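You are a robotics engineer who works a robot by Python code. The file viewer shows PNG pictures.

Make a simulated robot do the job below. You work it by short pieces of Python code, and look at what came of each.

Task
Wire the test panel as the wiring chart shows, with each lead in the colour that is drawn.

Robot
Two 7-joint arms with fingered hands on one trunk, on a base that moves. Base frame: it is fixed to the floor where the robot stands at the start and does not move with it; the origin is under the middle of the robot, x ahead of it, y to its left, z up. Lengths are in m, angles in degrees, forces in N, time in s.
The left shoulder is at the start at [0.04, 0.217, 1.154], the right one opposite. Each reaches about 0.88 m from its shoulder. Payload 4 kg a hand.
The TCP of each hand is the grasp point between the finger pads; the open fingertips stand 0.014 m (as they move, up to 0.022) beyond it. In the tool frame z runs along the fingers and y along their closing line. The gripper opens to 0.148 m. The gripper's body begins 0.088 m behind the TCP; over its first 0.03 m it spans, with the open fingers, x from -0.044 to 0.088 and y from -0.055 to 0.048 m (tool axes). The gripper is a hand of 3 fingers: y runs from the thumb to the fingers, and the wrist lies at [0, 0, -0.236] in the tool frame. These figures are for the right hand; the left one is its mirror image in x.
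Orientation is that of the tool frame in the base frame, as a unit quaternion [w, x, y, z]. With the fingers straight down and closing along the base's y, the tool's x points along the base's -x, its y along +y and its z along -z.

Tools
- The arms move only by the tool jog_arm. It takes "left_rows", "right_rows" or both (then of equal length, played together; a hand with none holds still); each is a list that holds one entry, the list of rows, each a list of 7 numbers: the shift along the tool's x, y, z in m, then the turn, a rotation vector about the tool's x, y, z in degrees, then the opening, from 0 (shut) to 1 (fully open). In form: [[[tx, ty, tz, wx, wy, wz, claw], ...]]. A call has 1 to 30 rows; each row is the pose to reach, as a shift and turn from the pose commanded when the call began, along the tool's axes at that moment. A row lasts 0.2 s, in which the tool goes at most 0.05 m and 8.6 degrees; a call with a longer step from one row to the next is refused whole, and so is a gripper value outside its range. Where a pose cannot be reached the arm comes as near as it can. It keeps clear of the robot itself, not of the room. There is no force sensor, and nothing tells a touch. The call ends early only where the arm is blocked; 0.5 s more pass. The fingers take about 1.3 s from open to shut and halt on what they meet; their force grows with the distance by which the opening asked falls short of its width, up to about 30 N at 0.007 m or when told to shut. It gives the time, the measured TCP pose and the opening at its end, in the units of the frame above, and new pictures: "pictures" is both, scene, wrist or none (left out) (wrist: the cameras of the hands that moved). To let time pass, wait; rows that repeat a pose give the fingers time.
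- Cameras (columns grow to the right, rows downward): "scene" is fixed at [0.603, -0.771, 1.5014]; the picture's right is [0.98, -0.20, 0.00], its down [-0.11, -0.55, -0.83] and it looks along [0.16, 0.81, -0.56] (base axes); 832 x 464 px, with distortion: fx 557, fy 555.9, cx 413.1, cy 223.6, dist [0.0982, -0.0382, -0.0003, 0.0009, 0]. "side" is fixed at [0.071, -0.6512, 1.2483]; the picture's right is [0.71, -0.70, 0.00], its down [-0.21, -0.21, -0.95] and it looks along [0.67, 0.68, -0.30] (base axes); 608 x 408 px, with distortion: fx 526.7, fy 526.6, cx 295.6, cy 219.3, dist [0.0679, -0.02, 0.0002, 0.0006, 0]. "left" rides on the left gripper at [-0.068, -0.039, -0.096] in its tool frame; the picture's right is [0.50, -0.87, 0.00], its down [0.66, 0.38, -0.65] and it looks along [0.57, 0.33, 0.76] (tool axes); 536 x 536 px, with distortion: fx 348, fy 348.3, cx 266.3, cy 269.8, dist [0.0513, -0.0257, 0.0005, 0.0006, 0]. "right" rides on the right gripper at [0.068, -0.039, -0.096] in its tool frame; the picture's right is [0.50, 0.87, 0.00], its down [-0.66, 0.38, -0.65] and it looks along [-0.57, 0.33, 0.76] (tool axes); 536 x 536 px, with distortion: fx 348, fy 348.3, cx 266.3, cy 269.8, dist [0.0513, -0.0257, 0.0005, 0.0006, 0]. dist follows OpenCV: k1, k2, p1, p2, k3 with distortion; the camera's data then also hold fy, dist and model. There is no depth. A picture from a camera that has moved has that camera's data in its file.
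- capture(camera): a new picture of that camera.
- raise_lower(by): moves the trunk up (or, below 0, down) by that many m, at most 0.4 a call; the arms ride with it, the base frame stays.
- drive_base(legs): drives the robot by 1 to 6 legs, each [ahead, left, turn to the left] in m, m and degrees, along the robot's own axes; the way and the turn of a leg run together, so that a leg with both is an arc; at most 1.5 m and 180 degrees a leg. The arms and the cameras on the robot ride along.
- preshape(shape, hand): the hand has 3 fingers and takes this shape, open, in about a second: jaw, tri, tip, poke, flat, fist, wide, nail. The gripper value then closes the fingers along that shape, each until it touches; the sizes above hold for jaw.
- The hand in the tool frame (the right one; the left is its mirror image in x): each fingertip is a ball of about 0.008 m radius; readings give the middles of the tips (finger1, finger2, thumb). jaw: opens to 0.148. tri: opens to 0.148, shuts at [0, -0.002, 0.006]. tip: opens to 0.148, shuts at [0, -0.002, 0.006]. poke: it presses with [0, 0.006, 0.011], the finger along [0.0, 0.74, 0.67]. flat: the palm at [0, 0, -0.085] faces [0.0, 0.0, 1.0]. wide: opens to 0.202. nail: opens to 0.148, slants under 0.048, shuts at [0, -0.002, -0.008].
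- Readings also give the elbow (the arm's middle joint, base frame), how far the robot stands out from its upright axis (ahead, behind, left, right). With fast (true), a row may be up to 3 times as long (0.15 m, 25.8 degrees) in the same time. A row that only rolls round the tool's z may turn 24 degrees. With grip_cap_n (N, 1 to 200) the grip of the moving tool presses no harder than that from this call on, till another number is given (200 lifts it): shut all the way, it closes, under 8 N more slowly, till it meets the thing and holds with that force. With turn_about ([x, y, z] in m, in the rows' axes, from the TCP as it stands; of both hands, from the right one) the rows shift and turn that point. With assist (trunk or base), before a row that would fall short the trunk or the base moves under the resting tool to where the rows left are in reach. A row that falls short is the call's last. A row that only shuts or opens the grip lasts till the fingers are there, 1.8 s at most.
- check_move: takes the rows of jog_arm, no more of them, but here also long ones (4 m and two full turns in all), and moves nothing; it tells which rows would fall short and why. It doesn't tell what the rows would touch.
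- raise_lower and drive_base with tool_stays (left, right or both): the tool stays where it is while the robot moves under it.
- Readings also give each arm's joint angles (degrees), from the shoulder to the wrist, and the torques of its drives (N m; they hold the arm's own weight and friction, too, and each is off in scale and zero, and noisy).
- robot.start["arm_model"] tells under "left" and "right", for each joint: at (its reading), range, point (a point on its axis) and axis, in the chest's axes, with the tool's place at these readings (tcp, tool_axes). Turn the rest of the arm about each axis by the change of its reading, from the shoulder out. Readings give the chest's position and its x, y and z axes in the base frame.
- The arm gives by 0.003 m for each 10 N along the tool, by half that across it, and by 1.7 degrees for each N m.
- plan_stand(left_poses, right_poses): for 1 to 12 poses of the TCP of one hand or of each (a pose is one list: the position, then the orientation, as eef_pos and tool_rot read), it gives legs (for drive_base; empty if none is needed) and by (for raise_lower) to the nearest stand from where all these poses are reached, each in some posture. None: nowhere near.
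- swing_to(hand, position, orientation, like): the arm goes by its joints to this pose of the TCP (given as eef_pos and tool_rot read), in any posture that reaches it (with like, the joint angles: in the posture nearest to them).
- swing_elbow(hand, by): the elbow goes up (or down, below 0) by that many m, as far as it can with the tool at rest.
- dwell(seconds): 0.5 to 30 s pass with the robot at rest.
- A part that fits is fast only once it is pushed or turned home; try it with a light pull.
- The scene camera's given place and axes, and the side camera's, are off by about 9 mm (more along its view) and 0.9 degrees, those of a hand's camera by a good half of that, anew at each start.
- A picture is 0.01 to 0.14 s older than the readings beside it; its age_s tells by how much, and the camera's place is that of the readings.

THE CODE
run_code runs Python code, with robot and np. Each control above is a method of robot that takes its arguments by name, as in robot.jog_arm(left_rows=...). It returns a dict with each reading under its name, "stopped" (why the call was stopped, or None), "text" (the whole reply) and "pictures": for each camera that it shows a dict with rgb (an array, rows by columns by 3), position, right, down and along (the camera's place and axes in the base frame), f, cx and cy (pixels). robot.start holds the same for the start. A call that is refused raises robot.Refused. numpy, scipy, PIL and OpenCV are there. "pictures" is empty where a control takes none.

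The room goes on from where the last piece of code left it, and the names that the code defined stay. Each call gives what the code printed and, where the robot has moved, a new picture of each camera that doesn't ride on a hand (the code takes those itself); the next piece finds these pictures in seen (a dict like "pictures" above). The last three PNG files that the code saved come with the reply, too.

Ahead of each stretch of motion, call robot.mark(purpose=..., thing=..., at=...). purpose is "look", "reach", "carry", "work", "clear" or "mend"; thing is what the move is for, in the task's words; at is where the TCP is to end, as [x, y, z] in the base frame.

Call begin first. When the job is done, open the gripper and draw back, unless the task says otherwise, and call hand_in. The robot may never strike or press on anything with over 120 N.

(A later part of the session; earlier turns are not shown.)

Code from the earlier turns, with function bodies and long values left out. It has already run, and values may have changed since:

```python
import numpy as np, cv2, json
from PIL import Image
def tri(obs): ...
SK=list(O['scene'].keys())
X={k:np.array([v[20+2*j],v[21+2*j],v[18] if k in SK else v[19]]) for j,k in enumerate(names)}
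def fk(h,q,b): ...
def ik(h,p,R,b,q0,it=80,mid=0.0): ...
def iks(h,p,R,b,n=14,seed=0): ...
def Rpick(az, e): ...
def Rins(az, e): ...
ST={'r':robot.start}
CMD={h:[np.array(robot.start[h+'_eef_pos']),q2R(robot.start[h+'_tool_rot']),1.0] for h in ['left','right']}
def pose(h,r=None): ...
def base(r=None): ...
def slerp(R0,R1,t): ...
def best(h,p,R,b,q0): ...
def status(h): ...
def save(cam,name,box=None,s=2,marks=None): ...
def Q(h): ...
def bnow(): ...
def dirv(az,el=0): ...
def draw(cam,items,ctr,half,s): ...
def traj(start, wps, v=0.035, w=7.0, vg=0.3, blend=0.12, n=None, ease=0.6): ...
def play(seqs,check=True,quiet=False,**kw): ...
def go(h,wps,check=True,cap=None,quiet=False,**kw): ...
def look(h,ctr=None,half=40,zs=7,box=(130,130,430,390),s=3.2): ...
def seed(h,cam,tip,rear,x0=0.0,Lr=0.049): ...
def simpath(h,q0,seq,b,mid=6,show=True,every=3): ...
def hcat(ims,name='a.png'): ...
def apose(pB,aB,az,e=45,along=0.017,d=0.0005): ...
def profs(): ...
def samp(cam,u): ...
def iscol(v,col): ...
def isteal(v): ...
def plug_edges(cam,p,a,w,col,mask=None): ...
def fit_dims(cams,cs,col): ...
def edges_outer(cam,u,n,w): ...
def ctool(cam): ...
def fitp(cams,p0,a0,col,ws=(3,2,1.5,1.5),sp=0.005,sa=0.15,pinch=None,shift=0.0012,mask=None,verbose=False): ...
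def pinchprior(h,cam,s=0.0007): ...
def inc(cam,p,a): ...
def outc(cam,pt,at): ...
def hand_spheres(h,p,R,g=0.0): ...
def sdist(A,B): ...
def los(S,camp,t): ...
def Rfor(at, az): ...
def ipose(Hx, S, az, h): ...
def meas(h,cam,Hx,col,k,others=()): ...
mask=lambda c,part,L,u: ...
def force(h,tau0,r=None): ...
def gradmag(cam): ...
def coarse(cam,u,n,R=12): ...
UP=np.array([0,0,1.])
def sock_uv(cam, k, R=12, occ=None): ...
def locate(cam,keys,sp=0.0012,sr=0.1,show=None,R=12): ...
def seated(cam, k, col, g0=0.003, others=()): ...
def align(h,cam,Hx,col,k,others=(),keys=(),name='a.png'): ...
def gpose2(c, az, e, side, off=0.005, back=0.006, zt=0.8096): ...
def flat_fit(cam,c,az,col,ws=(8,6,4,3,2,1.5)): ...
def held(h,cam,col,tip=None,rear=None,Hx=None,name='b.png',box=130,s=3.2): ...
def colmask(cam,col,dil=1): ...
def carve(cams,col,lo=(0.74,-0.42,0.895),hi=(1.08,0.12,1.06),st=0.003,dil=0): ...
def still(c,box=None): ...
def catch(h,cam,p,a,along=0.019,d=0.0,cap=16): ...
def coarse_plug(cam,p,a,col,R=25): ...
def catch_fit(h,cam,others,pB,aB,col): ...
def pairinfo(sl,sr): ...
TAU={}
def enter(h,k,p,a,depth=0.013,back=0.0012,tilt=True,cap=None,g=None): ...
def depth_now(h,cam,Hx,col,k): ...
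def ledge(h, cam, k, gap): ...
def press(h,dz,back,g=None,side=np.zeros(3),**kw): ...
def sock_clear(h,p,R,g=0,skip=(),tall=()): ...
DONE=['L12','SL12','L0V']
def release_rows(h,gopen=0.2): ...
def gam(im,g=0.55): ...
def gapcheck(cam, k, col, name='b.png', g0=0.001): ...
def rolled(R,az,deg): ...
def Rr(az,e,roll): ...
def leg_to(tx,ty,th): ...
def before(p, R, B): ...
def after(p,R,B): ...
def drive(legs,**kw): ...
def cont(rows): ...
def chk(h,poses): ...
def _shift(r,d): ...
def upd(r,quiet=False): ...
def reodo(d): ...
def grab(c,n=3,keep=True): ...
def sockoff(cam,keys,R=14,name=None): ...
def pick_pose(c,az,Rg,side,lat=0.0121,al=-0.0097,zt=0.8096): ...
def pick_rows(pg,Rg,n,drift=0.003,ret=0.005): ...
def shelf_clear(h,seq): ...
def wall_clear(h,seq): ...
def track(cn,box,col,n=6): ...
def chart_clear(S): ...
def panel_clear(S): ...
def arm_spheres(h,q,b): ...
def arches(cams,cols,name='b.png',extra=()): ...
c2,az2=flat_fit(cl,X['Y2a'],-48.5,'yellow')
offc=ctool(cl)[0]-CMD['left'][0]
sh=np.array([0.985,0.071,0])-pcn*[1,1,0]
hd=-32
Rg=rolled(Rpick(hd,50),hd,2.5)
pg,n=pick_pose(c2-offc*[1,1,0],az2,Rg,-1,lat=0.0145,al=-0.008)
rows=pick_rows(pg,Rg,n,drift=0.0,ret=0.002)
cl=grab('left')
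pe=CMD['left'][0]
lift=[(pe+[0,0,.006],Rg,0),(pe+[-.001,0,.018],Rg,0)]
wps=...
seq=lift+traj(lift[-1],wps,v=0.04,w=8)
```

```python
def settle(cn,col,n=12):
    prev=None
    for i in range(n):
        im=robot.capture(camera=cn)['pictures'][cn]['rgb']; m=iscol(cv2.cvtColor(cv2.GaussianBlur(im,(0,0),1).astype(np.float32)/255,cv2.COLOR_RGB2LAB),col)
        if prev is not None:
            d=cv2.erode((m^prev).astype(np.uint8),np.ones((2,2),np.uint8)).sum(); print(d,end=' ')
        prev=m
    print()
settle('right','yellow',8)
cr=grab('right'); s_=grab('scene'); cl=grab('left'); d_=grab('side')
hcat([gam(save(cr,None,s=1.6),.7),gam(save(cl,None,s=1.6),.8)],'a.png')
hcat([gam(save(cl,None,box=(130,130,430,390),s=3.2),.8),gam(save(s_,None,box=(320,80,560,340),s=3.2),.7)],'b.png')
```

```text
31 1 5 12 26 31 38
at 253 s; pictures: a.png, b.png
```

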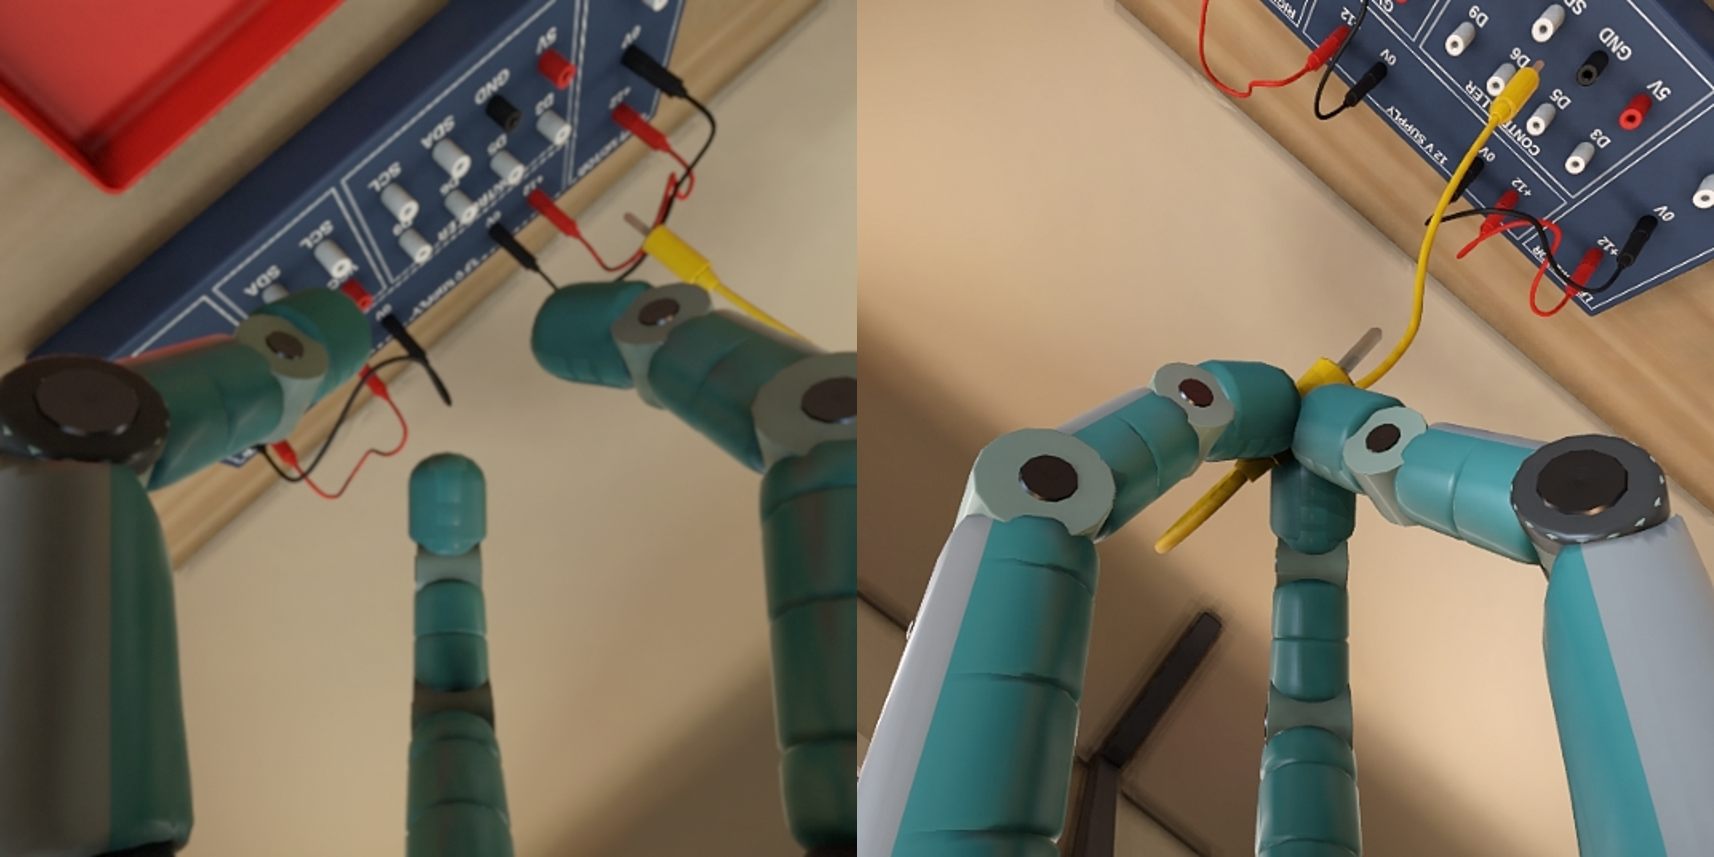

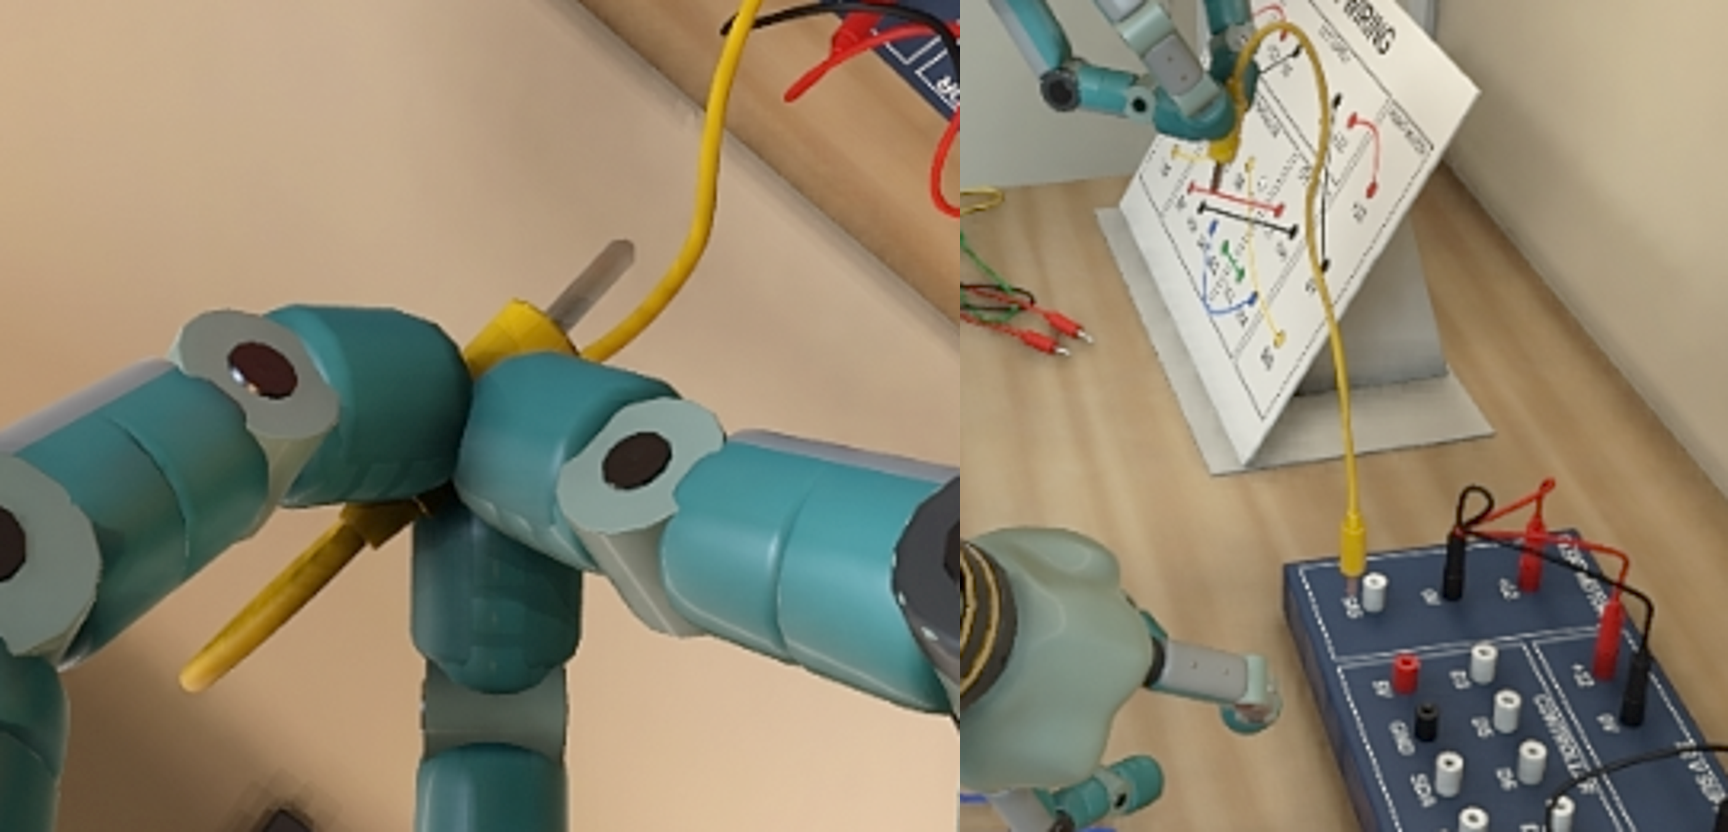

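```python
HxL=held('left',cl,'yellow',(630,243),(355,530),name='c.png')
oR=sockoff(cr,['V5','SDA','SCL','D3','D9','GSCL'],R=9); locate(cr,['SDA','SCL','V5','D9']); locate(cl,['D3','V5','D9','SDA'])
cB=tri([(cr,np.array([677,255])/1.6),(cl,np.array([1518-857,92])/1.6),(s_,np.array([320+(1353-960)/3.2,80+550/3.2]))]); print(cB)
pB,aB,of=fitp([cr,cl,s_],cB-[0,0,.013],-UP,'yellow',ws=(5,4,3,2,1.5),verbose=True); print(pB,aB)
hcat([draw(cr,[('plug',pB,aB)],pB,45,5),draw(cl,[('plug',pB+of[1],aB)],pB,28,8),draw(s_,[('plug',pB+of[2],aB)],pB,28,8)],'a.png')
pc_,Rc_=apose(pB,aB,40,45,along=0.020); pre=pc_-0.012*dirv(40)+oR
print(simpath('right',Q('right'),traj(tuple(CMD['right']),[(pre,Rc_,.28)]),bnow(),show=False), sdist(hand_spheres('right',pc_,Rc_,.28),hand_spheres('left',*pose('left'))))
robot.mark(purpose='reach',thing='hanging plug of the yellow lead',at=[float(v) for v in pc_])
go('right',[(pre,Rc_,0.28)],v=0.03)
cl=grab('left'); cr=grab('right'); s_=grab('scene')
print(sockoff(cr,['D3','D5'],R=9)); save(cr,'c.png',s=1.5);
```

```text
world [ 0.7203 -0.1167  1.1993] [-0.173  0.063 -0.983] | in hand [ -0.6 -11.5  18.3] [-0.031 -0.794  0.607] theta 53 pinch above shoulder 20.7 axis beyond tips 4.7
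sockoff {'V5': [-3.7, -3.3], 'SDA': [-3.3, -2.7], 'SCL': [-3.3, -2.4], 'D3': [-4.0, -3.5], 'D9': [-3.3, -2.5], 'GSCL': [-3.4, -2.1]}
locate [2.1 0.2 0.6] [-0.02  0.04  0.03] res [ 0.1 -0.   0.2 -0.  -0.1  0.7  0.1 -0.4]
locate [-0.5  2.4  1.1] [-0.12 -0.04  0.02] res [ 0.   0.2 -0.2 -0.3  0.2  0.  -0.2 -0. ]
[ 0.7853 -0.1227  0.9969]
  n [107, 104, 48] sd mm [0.82 0.49 0.28] deg [0.4 0.2] nuis [ 0.    0.   -0.39  0.05  0.58 -0.01 -0.46  0.92 -0.  ]
[ 0.7856 -0.1227  0.9856] [ 0.0209 -0.01   -0.9997]
(np.float64(16.232743256210032), array([  64.1916,   -6.7673,  -57.6865,   97.7566,   76.4773, -101.5242,   53.8495])) 0.07308325393234871
right t 254.7 p [ 0.7664 -0.1385  1.0052] err mm [1.2 0.4 0.2] deg 0.24 gap 0.0409 q [  63.   -7.  -56.   99.   77. -104.   54.] elb [np.float64(0.5203084601828252), np.float64(-0.4475349314087814), np.float64(1.0147)]
   tips [[0.0251, 0.0139, 0.0058], [-0.0238, 0.0142, 0.0062], [0.0004, -0.0282, 0.0065]] tau [17.31, -5.23, 6.86, 0.66, -0.28, 0.38, 0.03]
sockoff {'D3': [-2.7, -2.2], 'D5': [-2.7, -2.1]}
[-0.0027 -0.0021  0.    ]
at 255 s; pictures: scene, side, a.png, c.png
```

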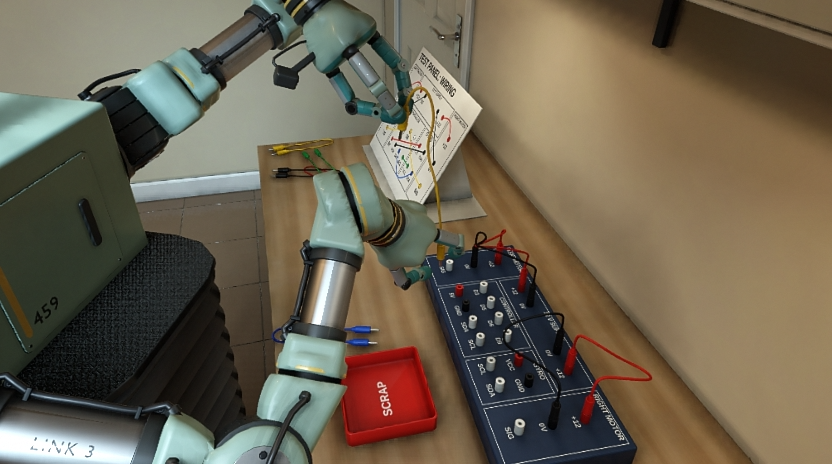

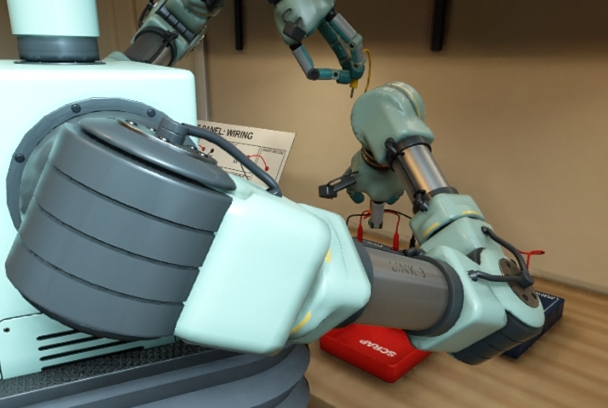

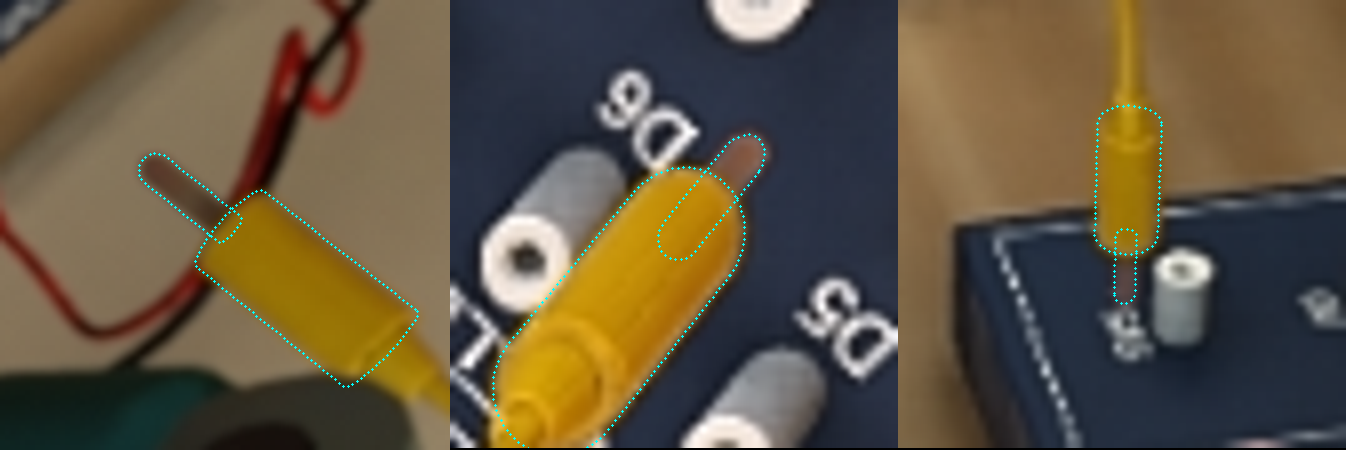

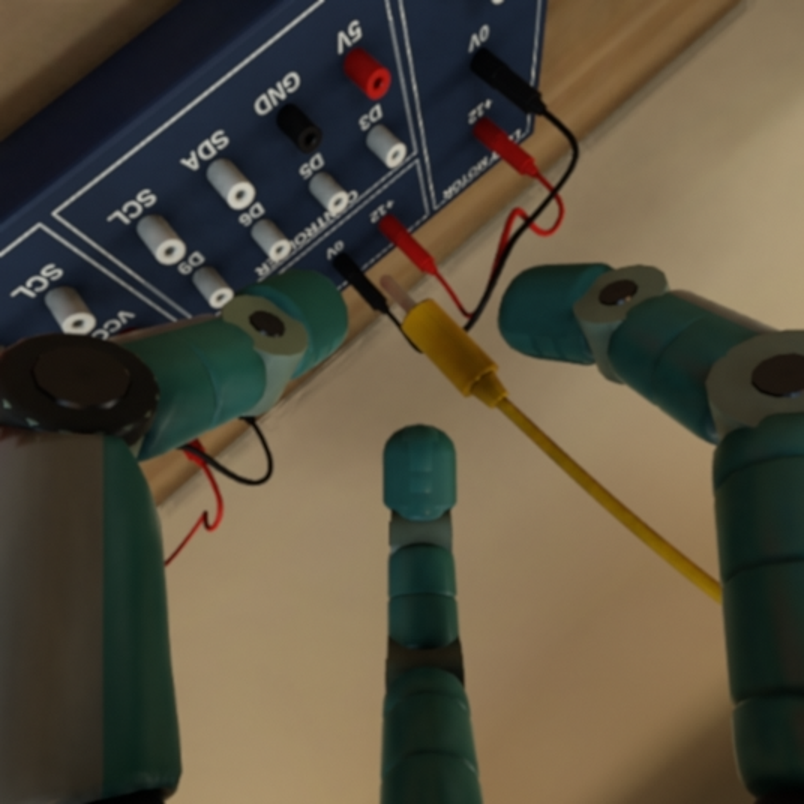

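```python
track('right',(240,170,350,280),'yellow',8)
cl=grab('left',1); cr=grab('right',1); s_=grab('scene',1); locate(cr,['SDA','SCL','V5','D3']); locate(cl,['D3','V5'])
p,a=catch_fit('right',cr,[cl,s_],pB,aB,'yellow')
```

```text
[(None, np.float64(303.8), np.float64(236.1), 2514), (None, np.float64(303.9), np.float64(236.3), 2508), (None, np.float64(304.2), np.float64(236.9), 2478), (None, np.float64(304.2), np.float64(236.7), 2490), (None, np.float64(303.8), np.float64(236.1), 2509), (None, np.float64(304.2), np.float64(236.8), 2486), (None, np.float64(304.3), np.float64(237.0), 2476), (None, np.float64(304.3), np.float64(236.9), 2479)]
locate [ 2.  -0.2  1.4] [-0.01  0.03  0.02] res [ 0.2 -0.1  0.1 -0.2 -0.1  0.3 -0.2  0.2]
locate [-0.4  2.7  1. ] [-0.12 -0.04  0.02] res [ 0.1  0.2 -0.4 -0.2]
  n [166, 54, 43] sd mm [0.58 0.13 0.22] deg [0.7 0.2] nuis [-0.    0.   -0.26  0.5   0.55  0.01 -0.22  0.33  0.1 ]
plug [ 0.7824 -0.1224  0.9847] [ 0.001 -0.009 -1.   ] in hand [ 1.5  1.1 29. ]
at 255 s; pictures: b.png
```

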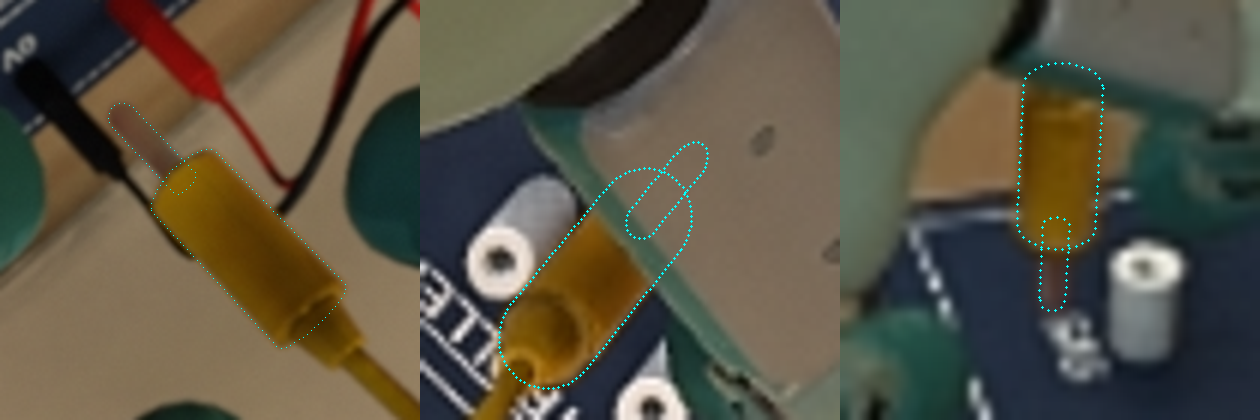

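```python
catch('right',cr,p+[-0.001,0,0],a,along=0.020,d=-0.001)
cr,s_,d_=look('right'); HxR=held('right',cr,'yellow',Hx=inc(cr,p+[-0.001,0,0],a)); b=bnow()
cl=grab('left'); HxL=held('left',cl,'yellow',Hx=HxL,name=None)
for az in (15,25,35,45):
    p_,R_=ipose(HxR,X['RSIG'],az,-0.02); m,q=simpath('right',Q('right'),traj(tuple(CMD['right']),[(p_,R_,0)]),b,show=False); print(az,round(m),q.round(),sock_clear('right',p_,R_,0,['RSIG'],DONE+['D6']),fk('right',q,b)[2][3].round(2))
for az in (-19,-21,-23,-25,-62):
    p_,R_=ipose(HxL,X['D6'],az,-0.019); m,q=simpath('left',Q('left'),traj(tuple(CMD['left']),[(p_,R_,0)]),b,show=False); print(az,round(m),q.round(),sock_clear('left',p_,R_,0,['D6'],DONE))
```

```text
move [ 8.1  9.8 -0.3]
right t 257.4 p [ 0.7745 -0.1298  1.0038] err mm [ 1.1 -0.7 -0.9] deg 0.36 gap 0.0208 q [  64.   -9.  -56.   96.   75. -102.   53.] elb [np.float64(0.5230084601828251), np.float64(-0.4374349314087814), np.float64(1.0221)]
   tips [[0.011, 0.0041, 0.0012], [-0.0111, 0.0035, 0.0029], [-0.0002, -0.0112, 0.0015]] tau [17.13, -4.15, 7.4, 1.27, -0.18, 0.24, 0.1]
world [ 0.7812 -0.1239  0.9819] [-0.012  0.011 -1.   ] | in hand [ 0.1 -8.4 21.1] [ 0.012 -0.709  0.705] theta 45 pinch above shoulder 22.1 axis beyond tips 4.9
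world [ 0.7202 -0.1165  1.1995] [-0.171  0.07  -0.983] | in hand [ -0.6 -11.5  18.1] [-0.025 -0.795  0.606] theta 53 pinch above shoulder 20.5 axis beyond tips 4.6
15 16 [ 53.   9. -56.  90.  56. -84.  48.] ([(0.0329, 'R0V'), (0.0474, 'GSDA')], 0.0152) [ 0.46 -0.54  0.96]
25 16 [ 53.  11. -53.  87.  64. -79.  32.] ([(0.0314, 'R0V'), (0.0497, 'GSDA')], 0.0152) [ 0.46 -0.55  0.96]
35 16 [ 54.  11. -50.  83.  74. -77.  16.] ([(0.0298, 'R0V'), (0.0519, 'GSDA')], 0.0152) [ 0.46 -0.55  0.96]
45 16 [ 55.  10. -48.  76.  85. -79.  -1.] ([(0.0272, 'R0V'), (0.0536, 'GSDA')], 0.0152) [ 0.47 -0.55  0.97]
-19 -1 [  91.   57. -112.  113. -162.   62. -116.] ([(0.0009, 'SDA'), (0.0037, 'GND')], 0.0116)
-21 -1 [  78.   60.  -95.  113. -162.   63. -126.] ([(0.0018, 'GND'), (0.0022, 'SDA')], 0.0116)
-23 -1 [  79.   60.  -99.  113. -162.   57. -124.] ([(-0.0, 'GND'), (0.0035, 'SDA')], 0.0116)
-25 -1 [  65.   62.  -82.  113. -162.   59. -133.] ([(-0.0018, 'GND'), (0.0048, 'SDA')], 0.0116)
-62 2 [ 106.   55. -145.   98. -124.   -7. -142.] ([(0.0015, 'D5'), (0.0061, 'GND')], 0.0116)
at 257 s; pictures: scene, side, a.png, b.png
```

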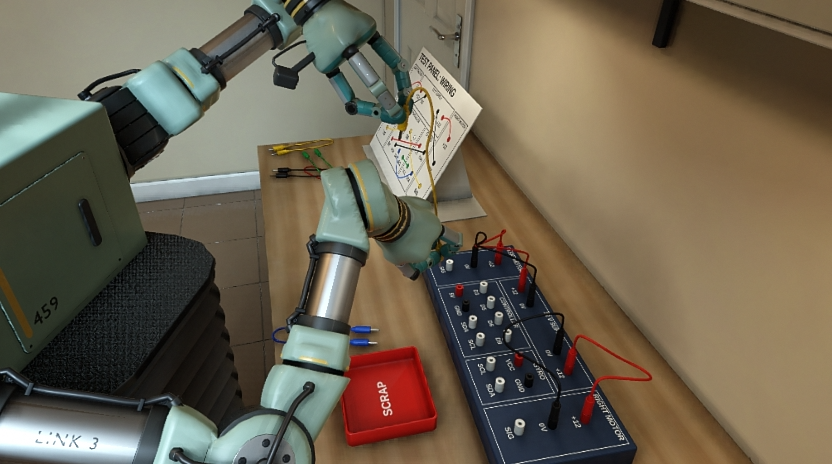

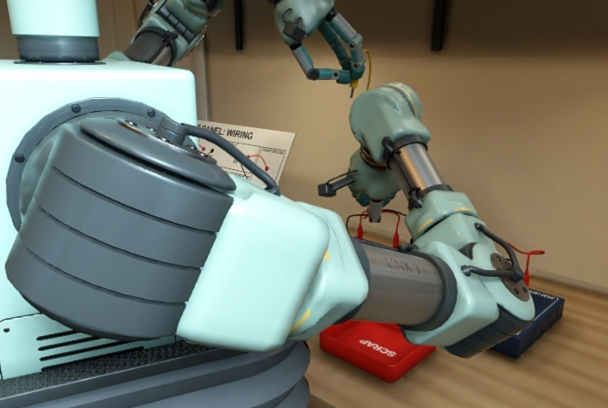

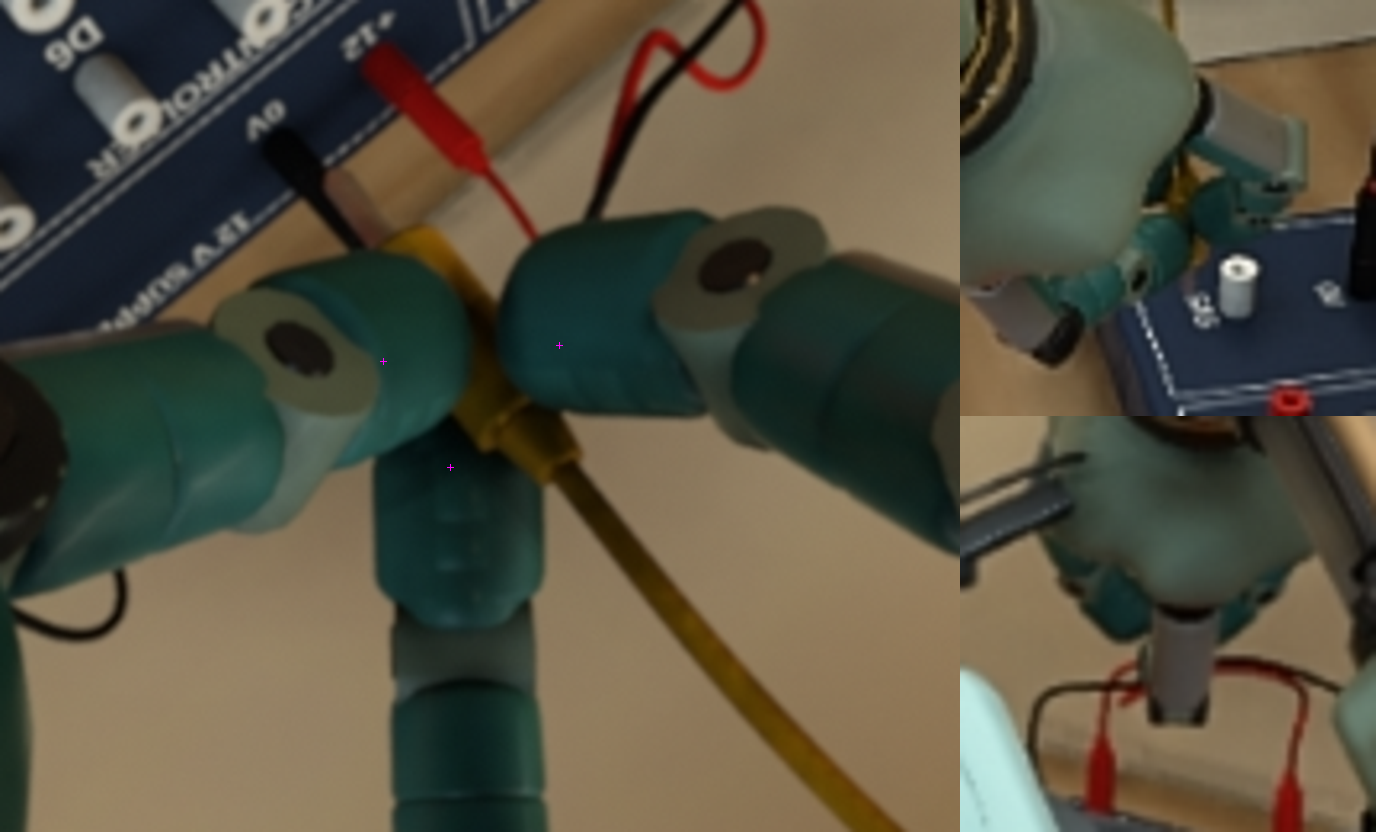

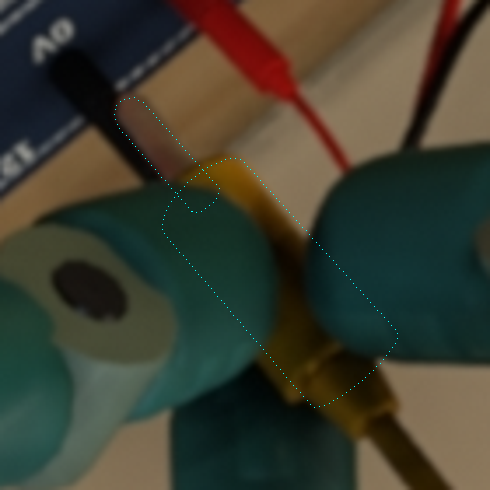

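```python
HxR=held('right',cr,'yellow',(330,172),(565,470))
for B in [(0.232,-0.18,0),(0.226,-0.08,0),(0.224,-0.03,0),(0.226,-0.08,-8)]:
    b=B+(1.16,); ql=Q('left'); qr=Q('right'); b0=np.array(bnow())
    for t in np.linspace(0,1,6):
        bb=b0*(1-t)+np.array(b)*t; m1,ql=simpath('left',ql,[tuple(CMD['left'])]*2,bb,show=False); m2,qr=simpath('right',qr,[tuple(CMD['right'])]*2,bb,show=False)
    print(B,'stay',round(m1),ql.round(),round(m2),qr.round())
    p_,R_=ipose(HxL,X['D6'],-21,-0.019); m,q=simpath('left',ql,traj(tuple(CMD['left']),[(p_,R_,0)]),b,show=False); print('    L',round(m),q.round())
    p_,R_=ipose(HxR,X['RSIG'],30,-0.02); m,q=simpath('right',qr,traj(tuple(CMD['right']),[(p_,R_,0)]),b,show=False); print('    R',round(m),q.round(),fk('right',q,b)[2][3].round(2))
```

```text
world [ 0.7804 -0.1242  0.9817] [ 0.03   0.066 -0.997] | in hand [ 0.4 -9.1 20.7] [ 0.028 -0.659  0.751] theta 41 pinch above shoulder 22.5 axis beyond tips 2.6
(0.232, -0.18, 0) stay 21 [ 120.   37.  -81.  117. -118.   93. -151.] 30 [  66.   16.  -57.  114.   80. -107.   73.]
    L -1 [  92.   27. -118.   98. -162.   50. -108.]
    R 29 [ 49.  38. -49. 105.  72. -82.  42.] [ 0.51 -0.6   0.98]
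(0.226, -0.08, 0) stay 29 [ 121.   21.  -82.  109. -122.   93. -143.] 25 [  62.   30.  -49.  119.   86. -103.   62.]
    L -1 [  98.    6. -128.   89. -162.   52.  -90.]
    R 25 [ 44.  46. -38.  99.  80. -78.  24.] [ 0.47 -0.55  0.99]
(0.224, -0.03, 0) stay 30 [ 121.   13.  -83.  103. -123.   92. -141.] 24 [  59.   37.  -45.  120.   89. -100.   56.]
    L 2 [  96.   -2. -129.   83. -162.   52.  -87.]
    R 25 [ 42.  49. -34.  95.  85. -77.  15.] [ 0.45 -0.51  0.99]
(0.226, -0.08, -8) stay 29 [ 122.   29.  -83.  115. -123.   97. -141.] 32 [  64.   21.  -52.  112.   85. -100.   56.]
    L -1 [  99.   16. -128.   95. -162.   57.  -93.]
    R 32 [ 50.  35. -43.  92.  80. -80.  20.] [ 0.46 -0.53  0.98]
at 257 s; pictures: b.png
```

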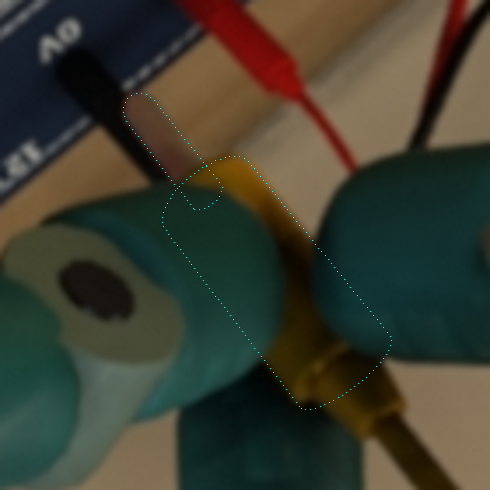

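```python
p_,R_=ipose(HxL,X['D6'],-21,-0.022)
for B in [base()[:3],(0.232,-0.18,0),(0.232,-0.18,10),(0.232,-0.18,20),(0.226,-0.1,10),(0.226,-0.1,20)]:
    h0=before(CMD['left'][0],CMD['left'][1],B); h1=before(p_+[0,0,.04],R_,B); h2=before(p_,R_,B)
    t=chk('left',[h0,(0.5*(h0[0]+h1[0]),slerp(h0[1],h1[1],.5)),h1,h2])['text']; print(np.round(B,2),t.split('\n')[0])
    s=iks('left',p_,R_,tuple(B)+(1.16,),n=12); print('     ',[(round(m),q.round().astype(int).tolist()) for m,q in s if q[5]>0][:2])
```

```text
[  0.23  -0.18 -21.3 ] left hand would fall short: row 3, 4 (row 3: joint 5 at its end (1 is at the shoulder); short by 0.077 m and 4.0 degrees; another posture of the arm reaches the last pose; with assist the robot looks for a place from which the rows are in reach)
      []
[ 0.23 -0.18  0.  ] left hand would fall short: row 1, 2, 3, 4 (row 1: the arm would meet the other arm; short by 0.057 m and 6.0 degrees; the last pose is in reach with the trunk moved by 0.05 m; with assist the robot looks for a place from which the rows are in reach)
      []
[ 0.23 -0.18 10.  ] left hand would fall short: row 1, 2, 3, 4 (row 1: the arm would meet the other arm; short by 0.148 m and 18.0 degrees; another posture of the arm reaches the last pose; with assist the robot looks for a place from which the rows are in reach)
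      []
[ 0.23 -0.18 20.  ] left hand would fall short: row 1, 2, 3, 4 (row 1: the arm would meet the other arm; short by 0.234 m and 29.0 degrees; another posture of the arm reaches the last pose; with assist the robot looks for a place from which the rows are in reach)
      [(6, [81, 3, -105, 79, -158, 45, -125]), (3, [95, -4, -128, 79, -161, 33, -92])]
[ 0.23 -0.1  10.  ] left hand would fall short: row 1, 2, 3, 4 (row 1: the arm would meet the other arm; short by 0.232 m and 22.0 degrees; the last pose is in reach with the trunk moved by 0.05 m; with assist the robot looks for a place from which the rows are in reach)
      [(2, [94, -3, -126, 81, -162, 45, -92]), (2, [94, -3, -126, 81, -162, 45, -92])]
[ 0.23 -0.1  20.  ] left hand would fall short: row 1, 2, 3, 4 (row 1: the arm would meet the other arm; short by 0.315 m and 32.0 degrees; the last pose is in reach with the trunk moved by 0.05 m; with assist the robot looks for a place from which the rows are in reach)
      [(9, [92, -14, -125, 70, -153, 36, -98]), (8, [83, -10, -109, 70, -156, 46, -120])]
at 257 s; pictures: scene, side
```

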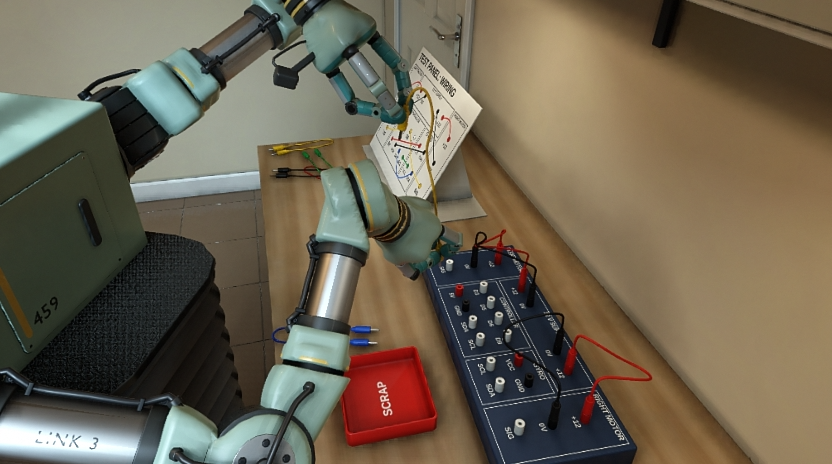

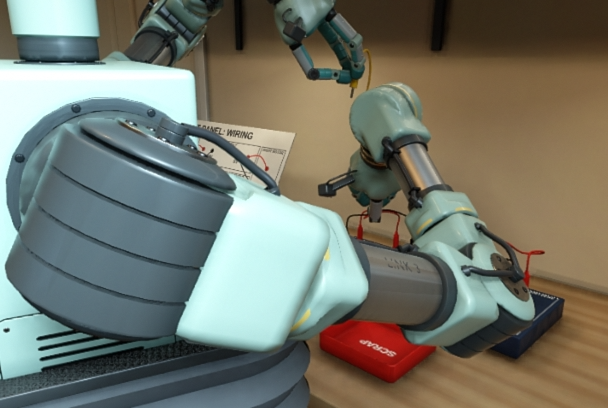

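```python
b=bnow()
for az in (-35,-45,-55,-65):
    p_,R_=ipose(HxL,X['RSIG'],az,-0.02); m,q=simpath('left',Q('left'),traj(tuple(CMD['left']),[(p_+[-.02,0,.12],R_,0),(p_,R_,0)]),b,show=False); print(az,round(m),q.round(),sock_clear('left',p_,R_,0,['RSIG'],DONE),fk('left',q,b)[2][3].round(2))
for az in (15,25,35,45):
    p_,R_=ipose(HxR,X['D6'],az,-0.02); m,q=simpath('right',Q('right'),traj(tuple(CMD['right']),[(p_,R_,0)]),b,show=False); print(az,round(m),q.round(),sock_clear('right',p_,R_,0,['D6'],DONE+['RSIG']),fk('right',q,b)[2][3].round(2))
```

```text
-35 -1 [  98.   28. -124.  104. -162.   60. -102.] ([(0.0281, 'R0V'), (0.0388, 'GSDA')], 0.0106) [0.71 0.03 1.19]
-45 -1 [  82.   37. -104.  104. -162.   51. -123.] ([(0.0262, 'R0V'), (0.0293, 'GSDA')], 0.0106) [0.7  0.08 1.12]
-55 5 [  74.   39.  -94.  103. -159.   46. -138.] ([(0.0187, 'GSDA'), (0.0232, 'R0V')], 0.0106) [0.69 0.09 1.08]
-65 12 [  76.   40.  -96.   98. -139.   32. -155.] ([(0.0079, 'GSDA'), (0.0199, 'R0V')], 0.0106) [0.69 0.1  1.09]
15 3 [ 61. -20. -65.  58.  48. -80.  54.] ([(0.0024, 'SDA'), (0.0134, 'SCL')], 0.0165) [ 0.52 -0.36  1.02]
25 5 [ 61. -18. -63.  59.  54. -75.  39.] ([(0.0067, 'SCL'), (0.0069, 'SDA')], 0.0165) [ 0.52 -0.38  1.01]
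35 6 [ 62. -17. -60.  56.  62. -72.  23.] ([(0.0032, 'SCL'), (0.0122, 'SDA')], 0.0165) [ 0.53 -0.38  1.02]
45 6 [ 63. -17. -57.  50.  72. -71.   5.] ([(0.003, 'SCL'), (0.0132, 'D9')], 0.0165) [ 0.53 -0.38  1.02]
at 257 s; pictures: none, as the robot has not moved
```

```python
b=bnow(); pRw,RRw=ipose(HxR,np.array([0.825,-0.30,0.86]),30,0.085)
def flip(q): q=np.array(q,float).copy(); q[4]=(q[4]+360)%360-180; q[5]*=-1; q[6]=(q[6]+360)%360-180; return q
def swing_sim(h,q0,q1,b,o):
    S=hand_spheres('right' if h=='left' else 'left',o[0],o[1]); P=[fk(h,q0+(q1-q0)*t,b) for t in np.linspace(0,1,21)]; T=np.array([p[0] for p in P])
    return dict(lo=T.min(0).round(3),hi=T.max(0).round(3),span=np.linalg.norm(T-o[0],axis=1).max().round(3),gap=round(min(sdist(hand_spheres(h,p[0],p[1]),S) for p in P),3),zmin=round(min((lambda s:(s[:,2]-s[:,3]).min())(hand_spheres(h,p[0],p[1])) for p in P),3),length=np.linalg.norm(np.diff(T,axis=0),axis=1).sum().round(3))
for az1,az2,e in [(-55,-55,37),(-60,-45,37),(-65,-50,40),(-65,-60,35),(-50,-35,37)]:
    P1=np.array([0.81,-0.14,1.07]); R1=Rins(az1,e); m,q1=simpath('left',Q('left'),traj(tuple(CMD['left']),[(P1,R1,0)]),b,show=False)
    P2=np.array([0.83,-0.14,1.04]); R2=Rins(az2,e); q2,er=ik('left',P2,R2,b,flip(q1))
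    p_,R_=ipose(HxL,X['D6'],-21,-0.019); m3,q3=simpath('left',q2,traj((P2,R2,0),[(p_,R_,0)]),b,show=False)
    print(az1,az2,round(m),q1.round(),q2.round(),round(m3),q3.round()); print('    ',swing_sim('left',q1,q2,b,(pRw,RRw)))
```

```text
-55 -55 3 [  91.   72.  -81.  125. -120.   57. -169.] [ 87.  71. -82. 121.  87. -52.  37.] 21 [ 63.  57. -83. 118.  39. -74.  96.]
     {'lo': array([ 0.728, -0.22 ,  1.04 ]), 'hi': array([ 0.866, -0.14 ,  1.223]), 'span': np.float64(0.26), 'gap': np.float64(0.084), 'zmin': np.float64(1.016), 'length': np.float64(0.497)}
-60 -45 2 [ 133.   67. -135.  122. -101.   31. -170.] [ 122.   65. -126.  126.   64.  -44.   70.] 18 [  86.   55. -114.  118.   34.  -68.  112.]
     {'lo': array([ 0.769, -0.209,  1.04 ]), 'hi': array([ 0.846, -0.14 ,  1.158]), 'span': np.float64(0.202), 'gap': np.float64(0.086), 'zmin': np.float64(1.016), 'length': np.float64(0.307)}
-65 -50 -1 [ 140.   61. -145.  122.  -97.   25. -170.] [ 131.   62. -138.  122.   73.  -34.   56.] 13 [  88.   55. -116.  118.   34.  -68.  114.]
     {'lo': array([ 0.776, -0.203,  1.04 ]), 'hi': array([ 0.847, -0.14 ,  1.136]), 'span': np.float64(0.186), 'gap': np.float64(0.084), 'zmin': np.float64(1.018), 'length': np.float64(0.257)}
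-65 -60 -1 [ 139.   64. -145.  122.  -97.   20. -170.] [ 133.   63. -144.  118.   88.  -17.   23.] 8 [  84.   56. -111.  118.   35.  -69.  111.]
     {'lo': array([ 0.785, -0.18 ,  1.04 ]), 'hi': array([ 0.843, -0.14 ,  1.11 ]), 'span': np.float64(0.181), 'gap': np.float64(0.094), 'zmin': np.float64(1.014), 'length': np.float64(0.182)}
-50 -35 10 [  92.   71.  -82.  127. -128.   60. -159.] [ 85.  65. -80. 130.  70. -75.  81.] 14 [ 64.  57. -84. 118.  39. -74.  97.]
     {'lo': array([ 0.7  , -0.245,  1.04 ]), 'hi': array([ 0.852, -0.14 ,  1.243]), 'span': np.float64(0.276), 'gap': np.float64(0.072), 'zmin': np.float64(1.016), 'length': np.float64(0.573)}
at 257 s; pictures: none, as the robot has not moved
```

```python
pL,RL=ipose(HxL,X['D6'],-21,-0.022); pR,RR=ipose(HxR,X['RSIG'],30,-0.022)
for z in (1.16,1.10,1.05,1.22):
  for B in [(0.232,-0.18,0),(0.232,-0.18,15),(0.16,-0.18,0),(0.15,-0.10,0),(0.12,-0.05,0),(0.2,-0.05,10),(0.2,0.05,0)]:
    b=B+(z,); ms=[best('left',pL,RL,b,q0) for q0 in ([90,10,-110,80,-150,45,-110],[50,20,-60,80,-150,45,-140])]; m,q=max(ms,key=lambda t:t[0])
    m2,q2=best('right',pR,RR,b,[45,40,-40,95,80,-78,25])
    print(z,B,round(m),q.round().astype(int),fk('left',q,b)[2][3].round(2),'| R',round(m2),fk('right',q2,b)[2][3].round(2))
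```

```text
1.16 (0.232, -0.18, 0) -1 [  93   26 -120   97 -162   48 -105] [0.61 0.17 1.17] | R 40 [ 0.51 -0.61  0.98]
1.16 (0.232, -0.18, 15) 2 [  83    8 -108   84 -162   47 -119] [0.56 0.16 1.11] | R 27 [ 0.54 -0.64  1.01]
1.16 (0.16, -0.18, 0) 5 [  83   22 -107   80 -159   44 -120] [0.55 0.15 1.11] | R 54 [ 0.48 -0.57  0.99]
1.16 (0.15, -0.1, 0) 9 [  86    9 -113   70 -155   43 -114] [0.55 0.15 1.12] | R 59 [ 0.45 -0.52  1.  ]
1.16 (0.12, -0.05, 0) 21 [  85   -2 -116   51 -140   35 -120] [0.52 0.12 1.12] | R 57 [ 0.43 -0.46  1.01]
1.16 (0.2, -0.05, 10) 9 [  86   -8 -115   67 -155   46 -111] [0.57 0.16 1.13] | R 45 [ 0.46 -0.54  1.02]
1.16 (0.2, 0.05, 0) 11 [  88  -12 -119   61 -153   50 -105] [0.59 0.17 1.13] | R 66 [ 0.43 -0.44  1.01]
1.1 (0.232, -0.18, 0) -1 [  96   27 -115  103 -162   56 -109] [0.61 0.18 1.13] | R 37 [ 0.53 -0.62  0.97]
1.1 (0.232, -0.18, 15) 10 [  92    9 -110   88 -154   48 -118] [0.56 0.16 1.11] | R 25 [ 0.55 -0.64  0.99]
1.1 (0.16, -0.18, 0) 13 [  92   23 -110   84 -151   45 -120] [0.55 0.15 1.11] | R 56 [ 0.49 -0.58  0.97]
1.1 (0.15, -0.1, 0) 16 [  94   10 -114   75 -148   45 -116] [0.55 0.15 1.11] | R 61 [ 0.46 -0.53  0.97]
1.1 (0.12, -0.05, 0) 22 [  92   -1 -116   57 -135   39 -123] [0.52 0.13 1.1 ] | R 59 [ 0.44 -0.47  0.98]
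1.1 (0.2, -0.05, 10) 16 [  94   -7 -115   72 -148   47 -113] [0.57 0.16 1.12] | R 43 [ 0.47 -0.55  0.99]
1.1 (0.2, 0.05, 0) 12 [  95  -11 -118   66 -146   52 -108] [0.59 0.17 1.12] | R 63 [ 0.44 -0.45  0.98]
1.05 (0.232, -0.18, 0) 7 [  99   29 -110  105 -157   60 -116] [0.6  0.19 1.09] | R 36 [ 0.54 -0.62  0.96]
1.05 (0.232, -0.18, 15) 17 [ 100    9 -111   90 -147   47 -118] [0.56 0.16 1.1 ] | R 24 [ 0.57 -0.64  0.97]
1.05 (0.16, -0.18, 0) 20 [  99   23 -113   86 -144   45 -122] [0.54 0.15 1.1 ] | R 55 [ 0.5  -0.58  0.95]
1.05 (0.15, -0.1, 0) 24 [ 100   10 -115   77 -140   45 -119] [0.55 0.16 1.1 ] | R 61 [ 0.47 -0.53  0.95]
1.05 (0.12, -0.05, 0) 23 [  98    0 -116   59 -128   41 -128] [0.52 0.14 1.09] | R 60 [ 0.45 -0.47  0.96]
1.05 (0.2, -0.05, 10) 16 [ 101   -7 -114   73 -140   48 -116] [0.56 0.16 1.11] | R 42 [ 0.48 -0.55  0.97]
1.05 (0.2, 0.05, 0) 13 [ 101  -10 -116   68 -140   53 -112] [0.59 0.18 1.11] | R 61 [ 0.45 -0.45  0.96]
1.22 (0.232, -0.18, 0) -1 [  74   30 -100   91 -162   51 -127] [0.59 0.19 1.13] | R 44 [ 0.49 -0.59  1.01]
1.22 (0.232, -0.18, 15) -1 [  73    8 -101   77 -162   45 -129] [0.54 0.15 1.11] | R 32 [ 0.52 -0.63  1.03]
1.22 (0.16, -0.18, 0) -1 [  74   21 -101   73 -162   40 -124] [0.54 0.14 1.12] | R 51 [ 0.46 -0.55  1.02]
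1.22 (0.15, -0.1, 0) 3 [  78    8 -110   63 -161   39 -113] [0.55 0.14 1.13] | R 56 [ 0.44 -0.5   1.03]
1.22 (0.12, -0.05, 0) 17 [  77   -6 -116   41 -142   29 -120] [0.51 0.1  1.13] | R 54 [ 0.43 -0.44  1.04]
1.22 (0.2, -0.05, 10) 3 [  78  -10 -115   60 -161   42 -110] [0.56 0.14 1.14] | R 50 [ 0.45 -0.53  1.05]
1.22 (0.2, 0.05, 0) 7 [  80  -14 -120   53 -157   46 -103] [0.58 0.15 1.14] | R 70 [ 0.43 -0.42  1.04]
at 257 s; pictures: none, as the robot has not moved
```

```python
B4=(0.128,-0.06,0); print(leg_to(*B4))
robot.mark(purpose='carry',thing='yellow lead to D6',at=[float(v) for v in pL+[0,0,.036]])
pm0={h:pose(h)[0] for h in CMD}; drive([leg_to(*B4)],tool_stays='both'); print({h:((pose(h)[0]-pm0[h])*1e3).round(1) for h in CMD}); status('right'); status('left')
cl=grab('left'); cr=grab('right')
hcat([save(cl,None,s=1.6,marks=[X[k] for k in SK]),gam(save(cr,None,s=1.6,marks=[X[k] for k in SK]),.8)],'a.png')
oR=sockoff(cr,['V5','SDA','SCL','D3','GND'],R=16); oL=sockoff(cl,['V5','D3','GND'],R=14)
```

```text
[-0.12077243488699577, 0.09692564003542282, 21.3]
base (0.1305, -0.0586, 0.7, np.float64(1.1607)) [ 0.1281 -0.0642  0.4927  1.1607]
{'left': array([-1.6,  0.8,  1. ]), 'right': array([-1.8,  2.2,  1.2])}
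right t 261.6 p [ 0.7727 -0.1276  1.005 ] err mm [0. 0. 0.] deg 0.0 gap 0.0196 q [  61.   23.  -39.   98.   84. -100.   41.] elb [np.float64(0.48220846018282515), np.float64(-0.4028349314087814), np.float64(1.0172)]
   tips [[0.0114, 0.0053, 0.0029], [-0.0097, 0.0041, 0.0034], [-0.0002, -0.0112, 0.0015]] tau [19.5, 1.31, 7.37, 1.18, -0.11, 0.28, 0.09]
left t 261.6 p [ 0.7148 -0.1158  1.2212] err mm [0. 0. 0.] deg 0.0 gap 0.0178 q [ 112.   14.  -78.   88. -128.   95. -160.] elb [np.float64(0.4929084601828252), np.float64(0.21626506859121855), np.float64(1.306)]
   tips [[-0.0099, 0.0032, 0.0016], [0.009, 0.001, 0.0024], [-0.0005, -0.007, 0.001]] tau [12.04, 1.41, 7.99, -1.51, -0.69, -0.41, 0.12]
sockoff {'V5': [-2.5, -2.2], 'SDA': [-2.3, -2.3], 'SCL': [-2.1, -2.4], 'D3': [-2.7, -2.3], 'GND': [-2.8, -2.3]}
sockoff {'V5': [-3.7, -1.9], 'D3': [-4.0, -2.2], 'GND': [-11.4, -2.7]}
at 262 s; pictures: scene, side, a.png
```

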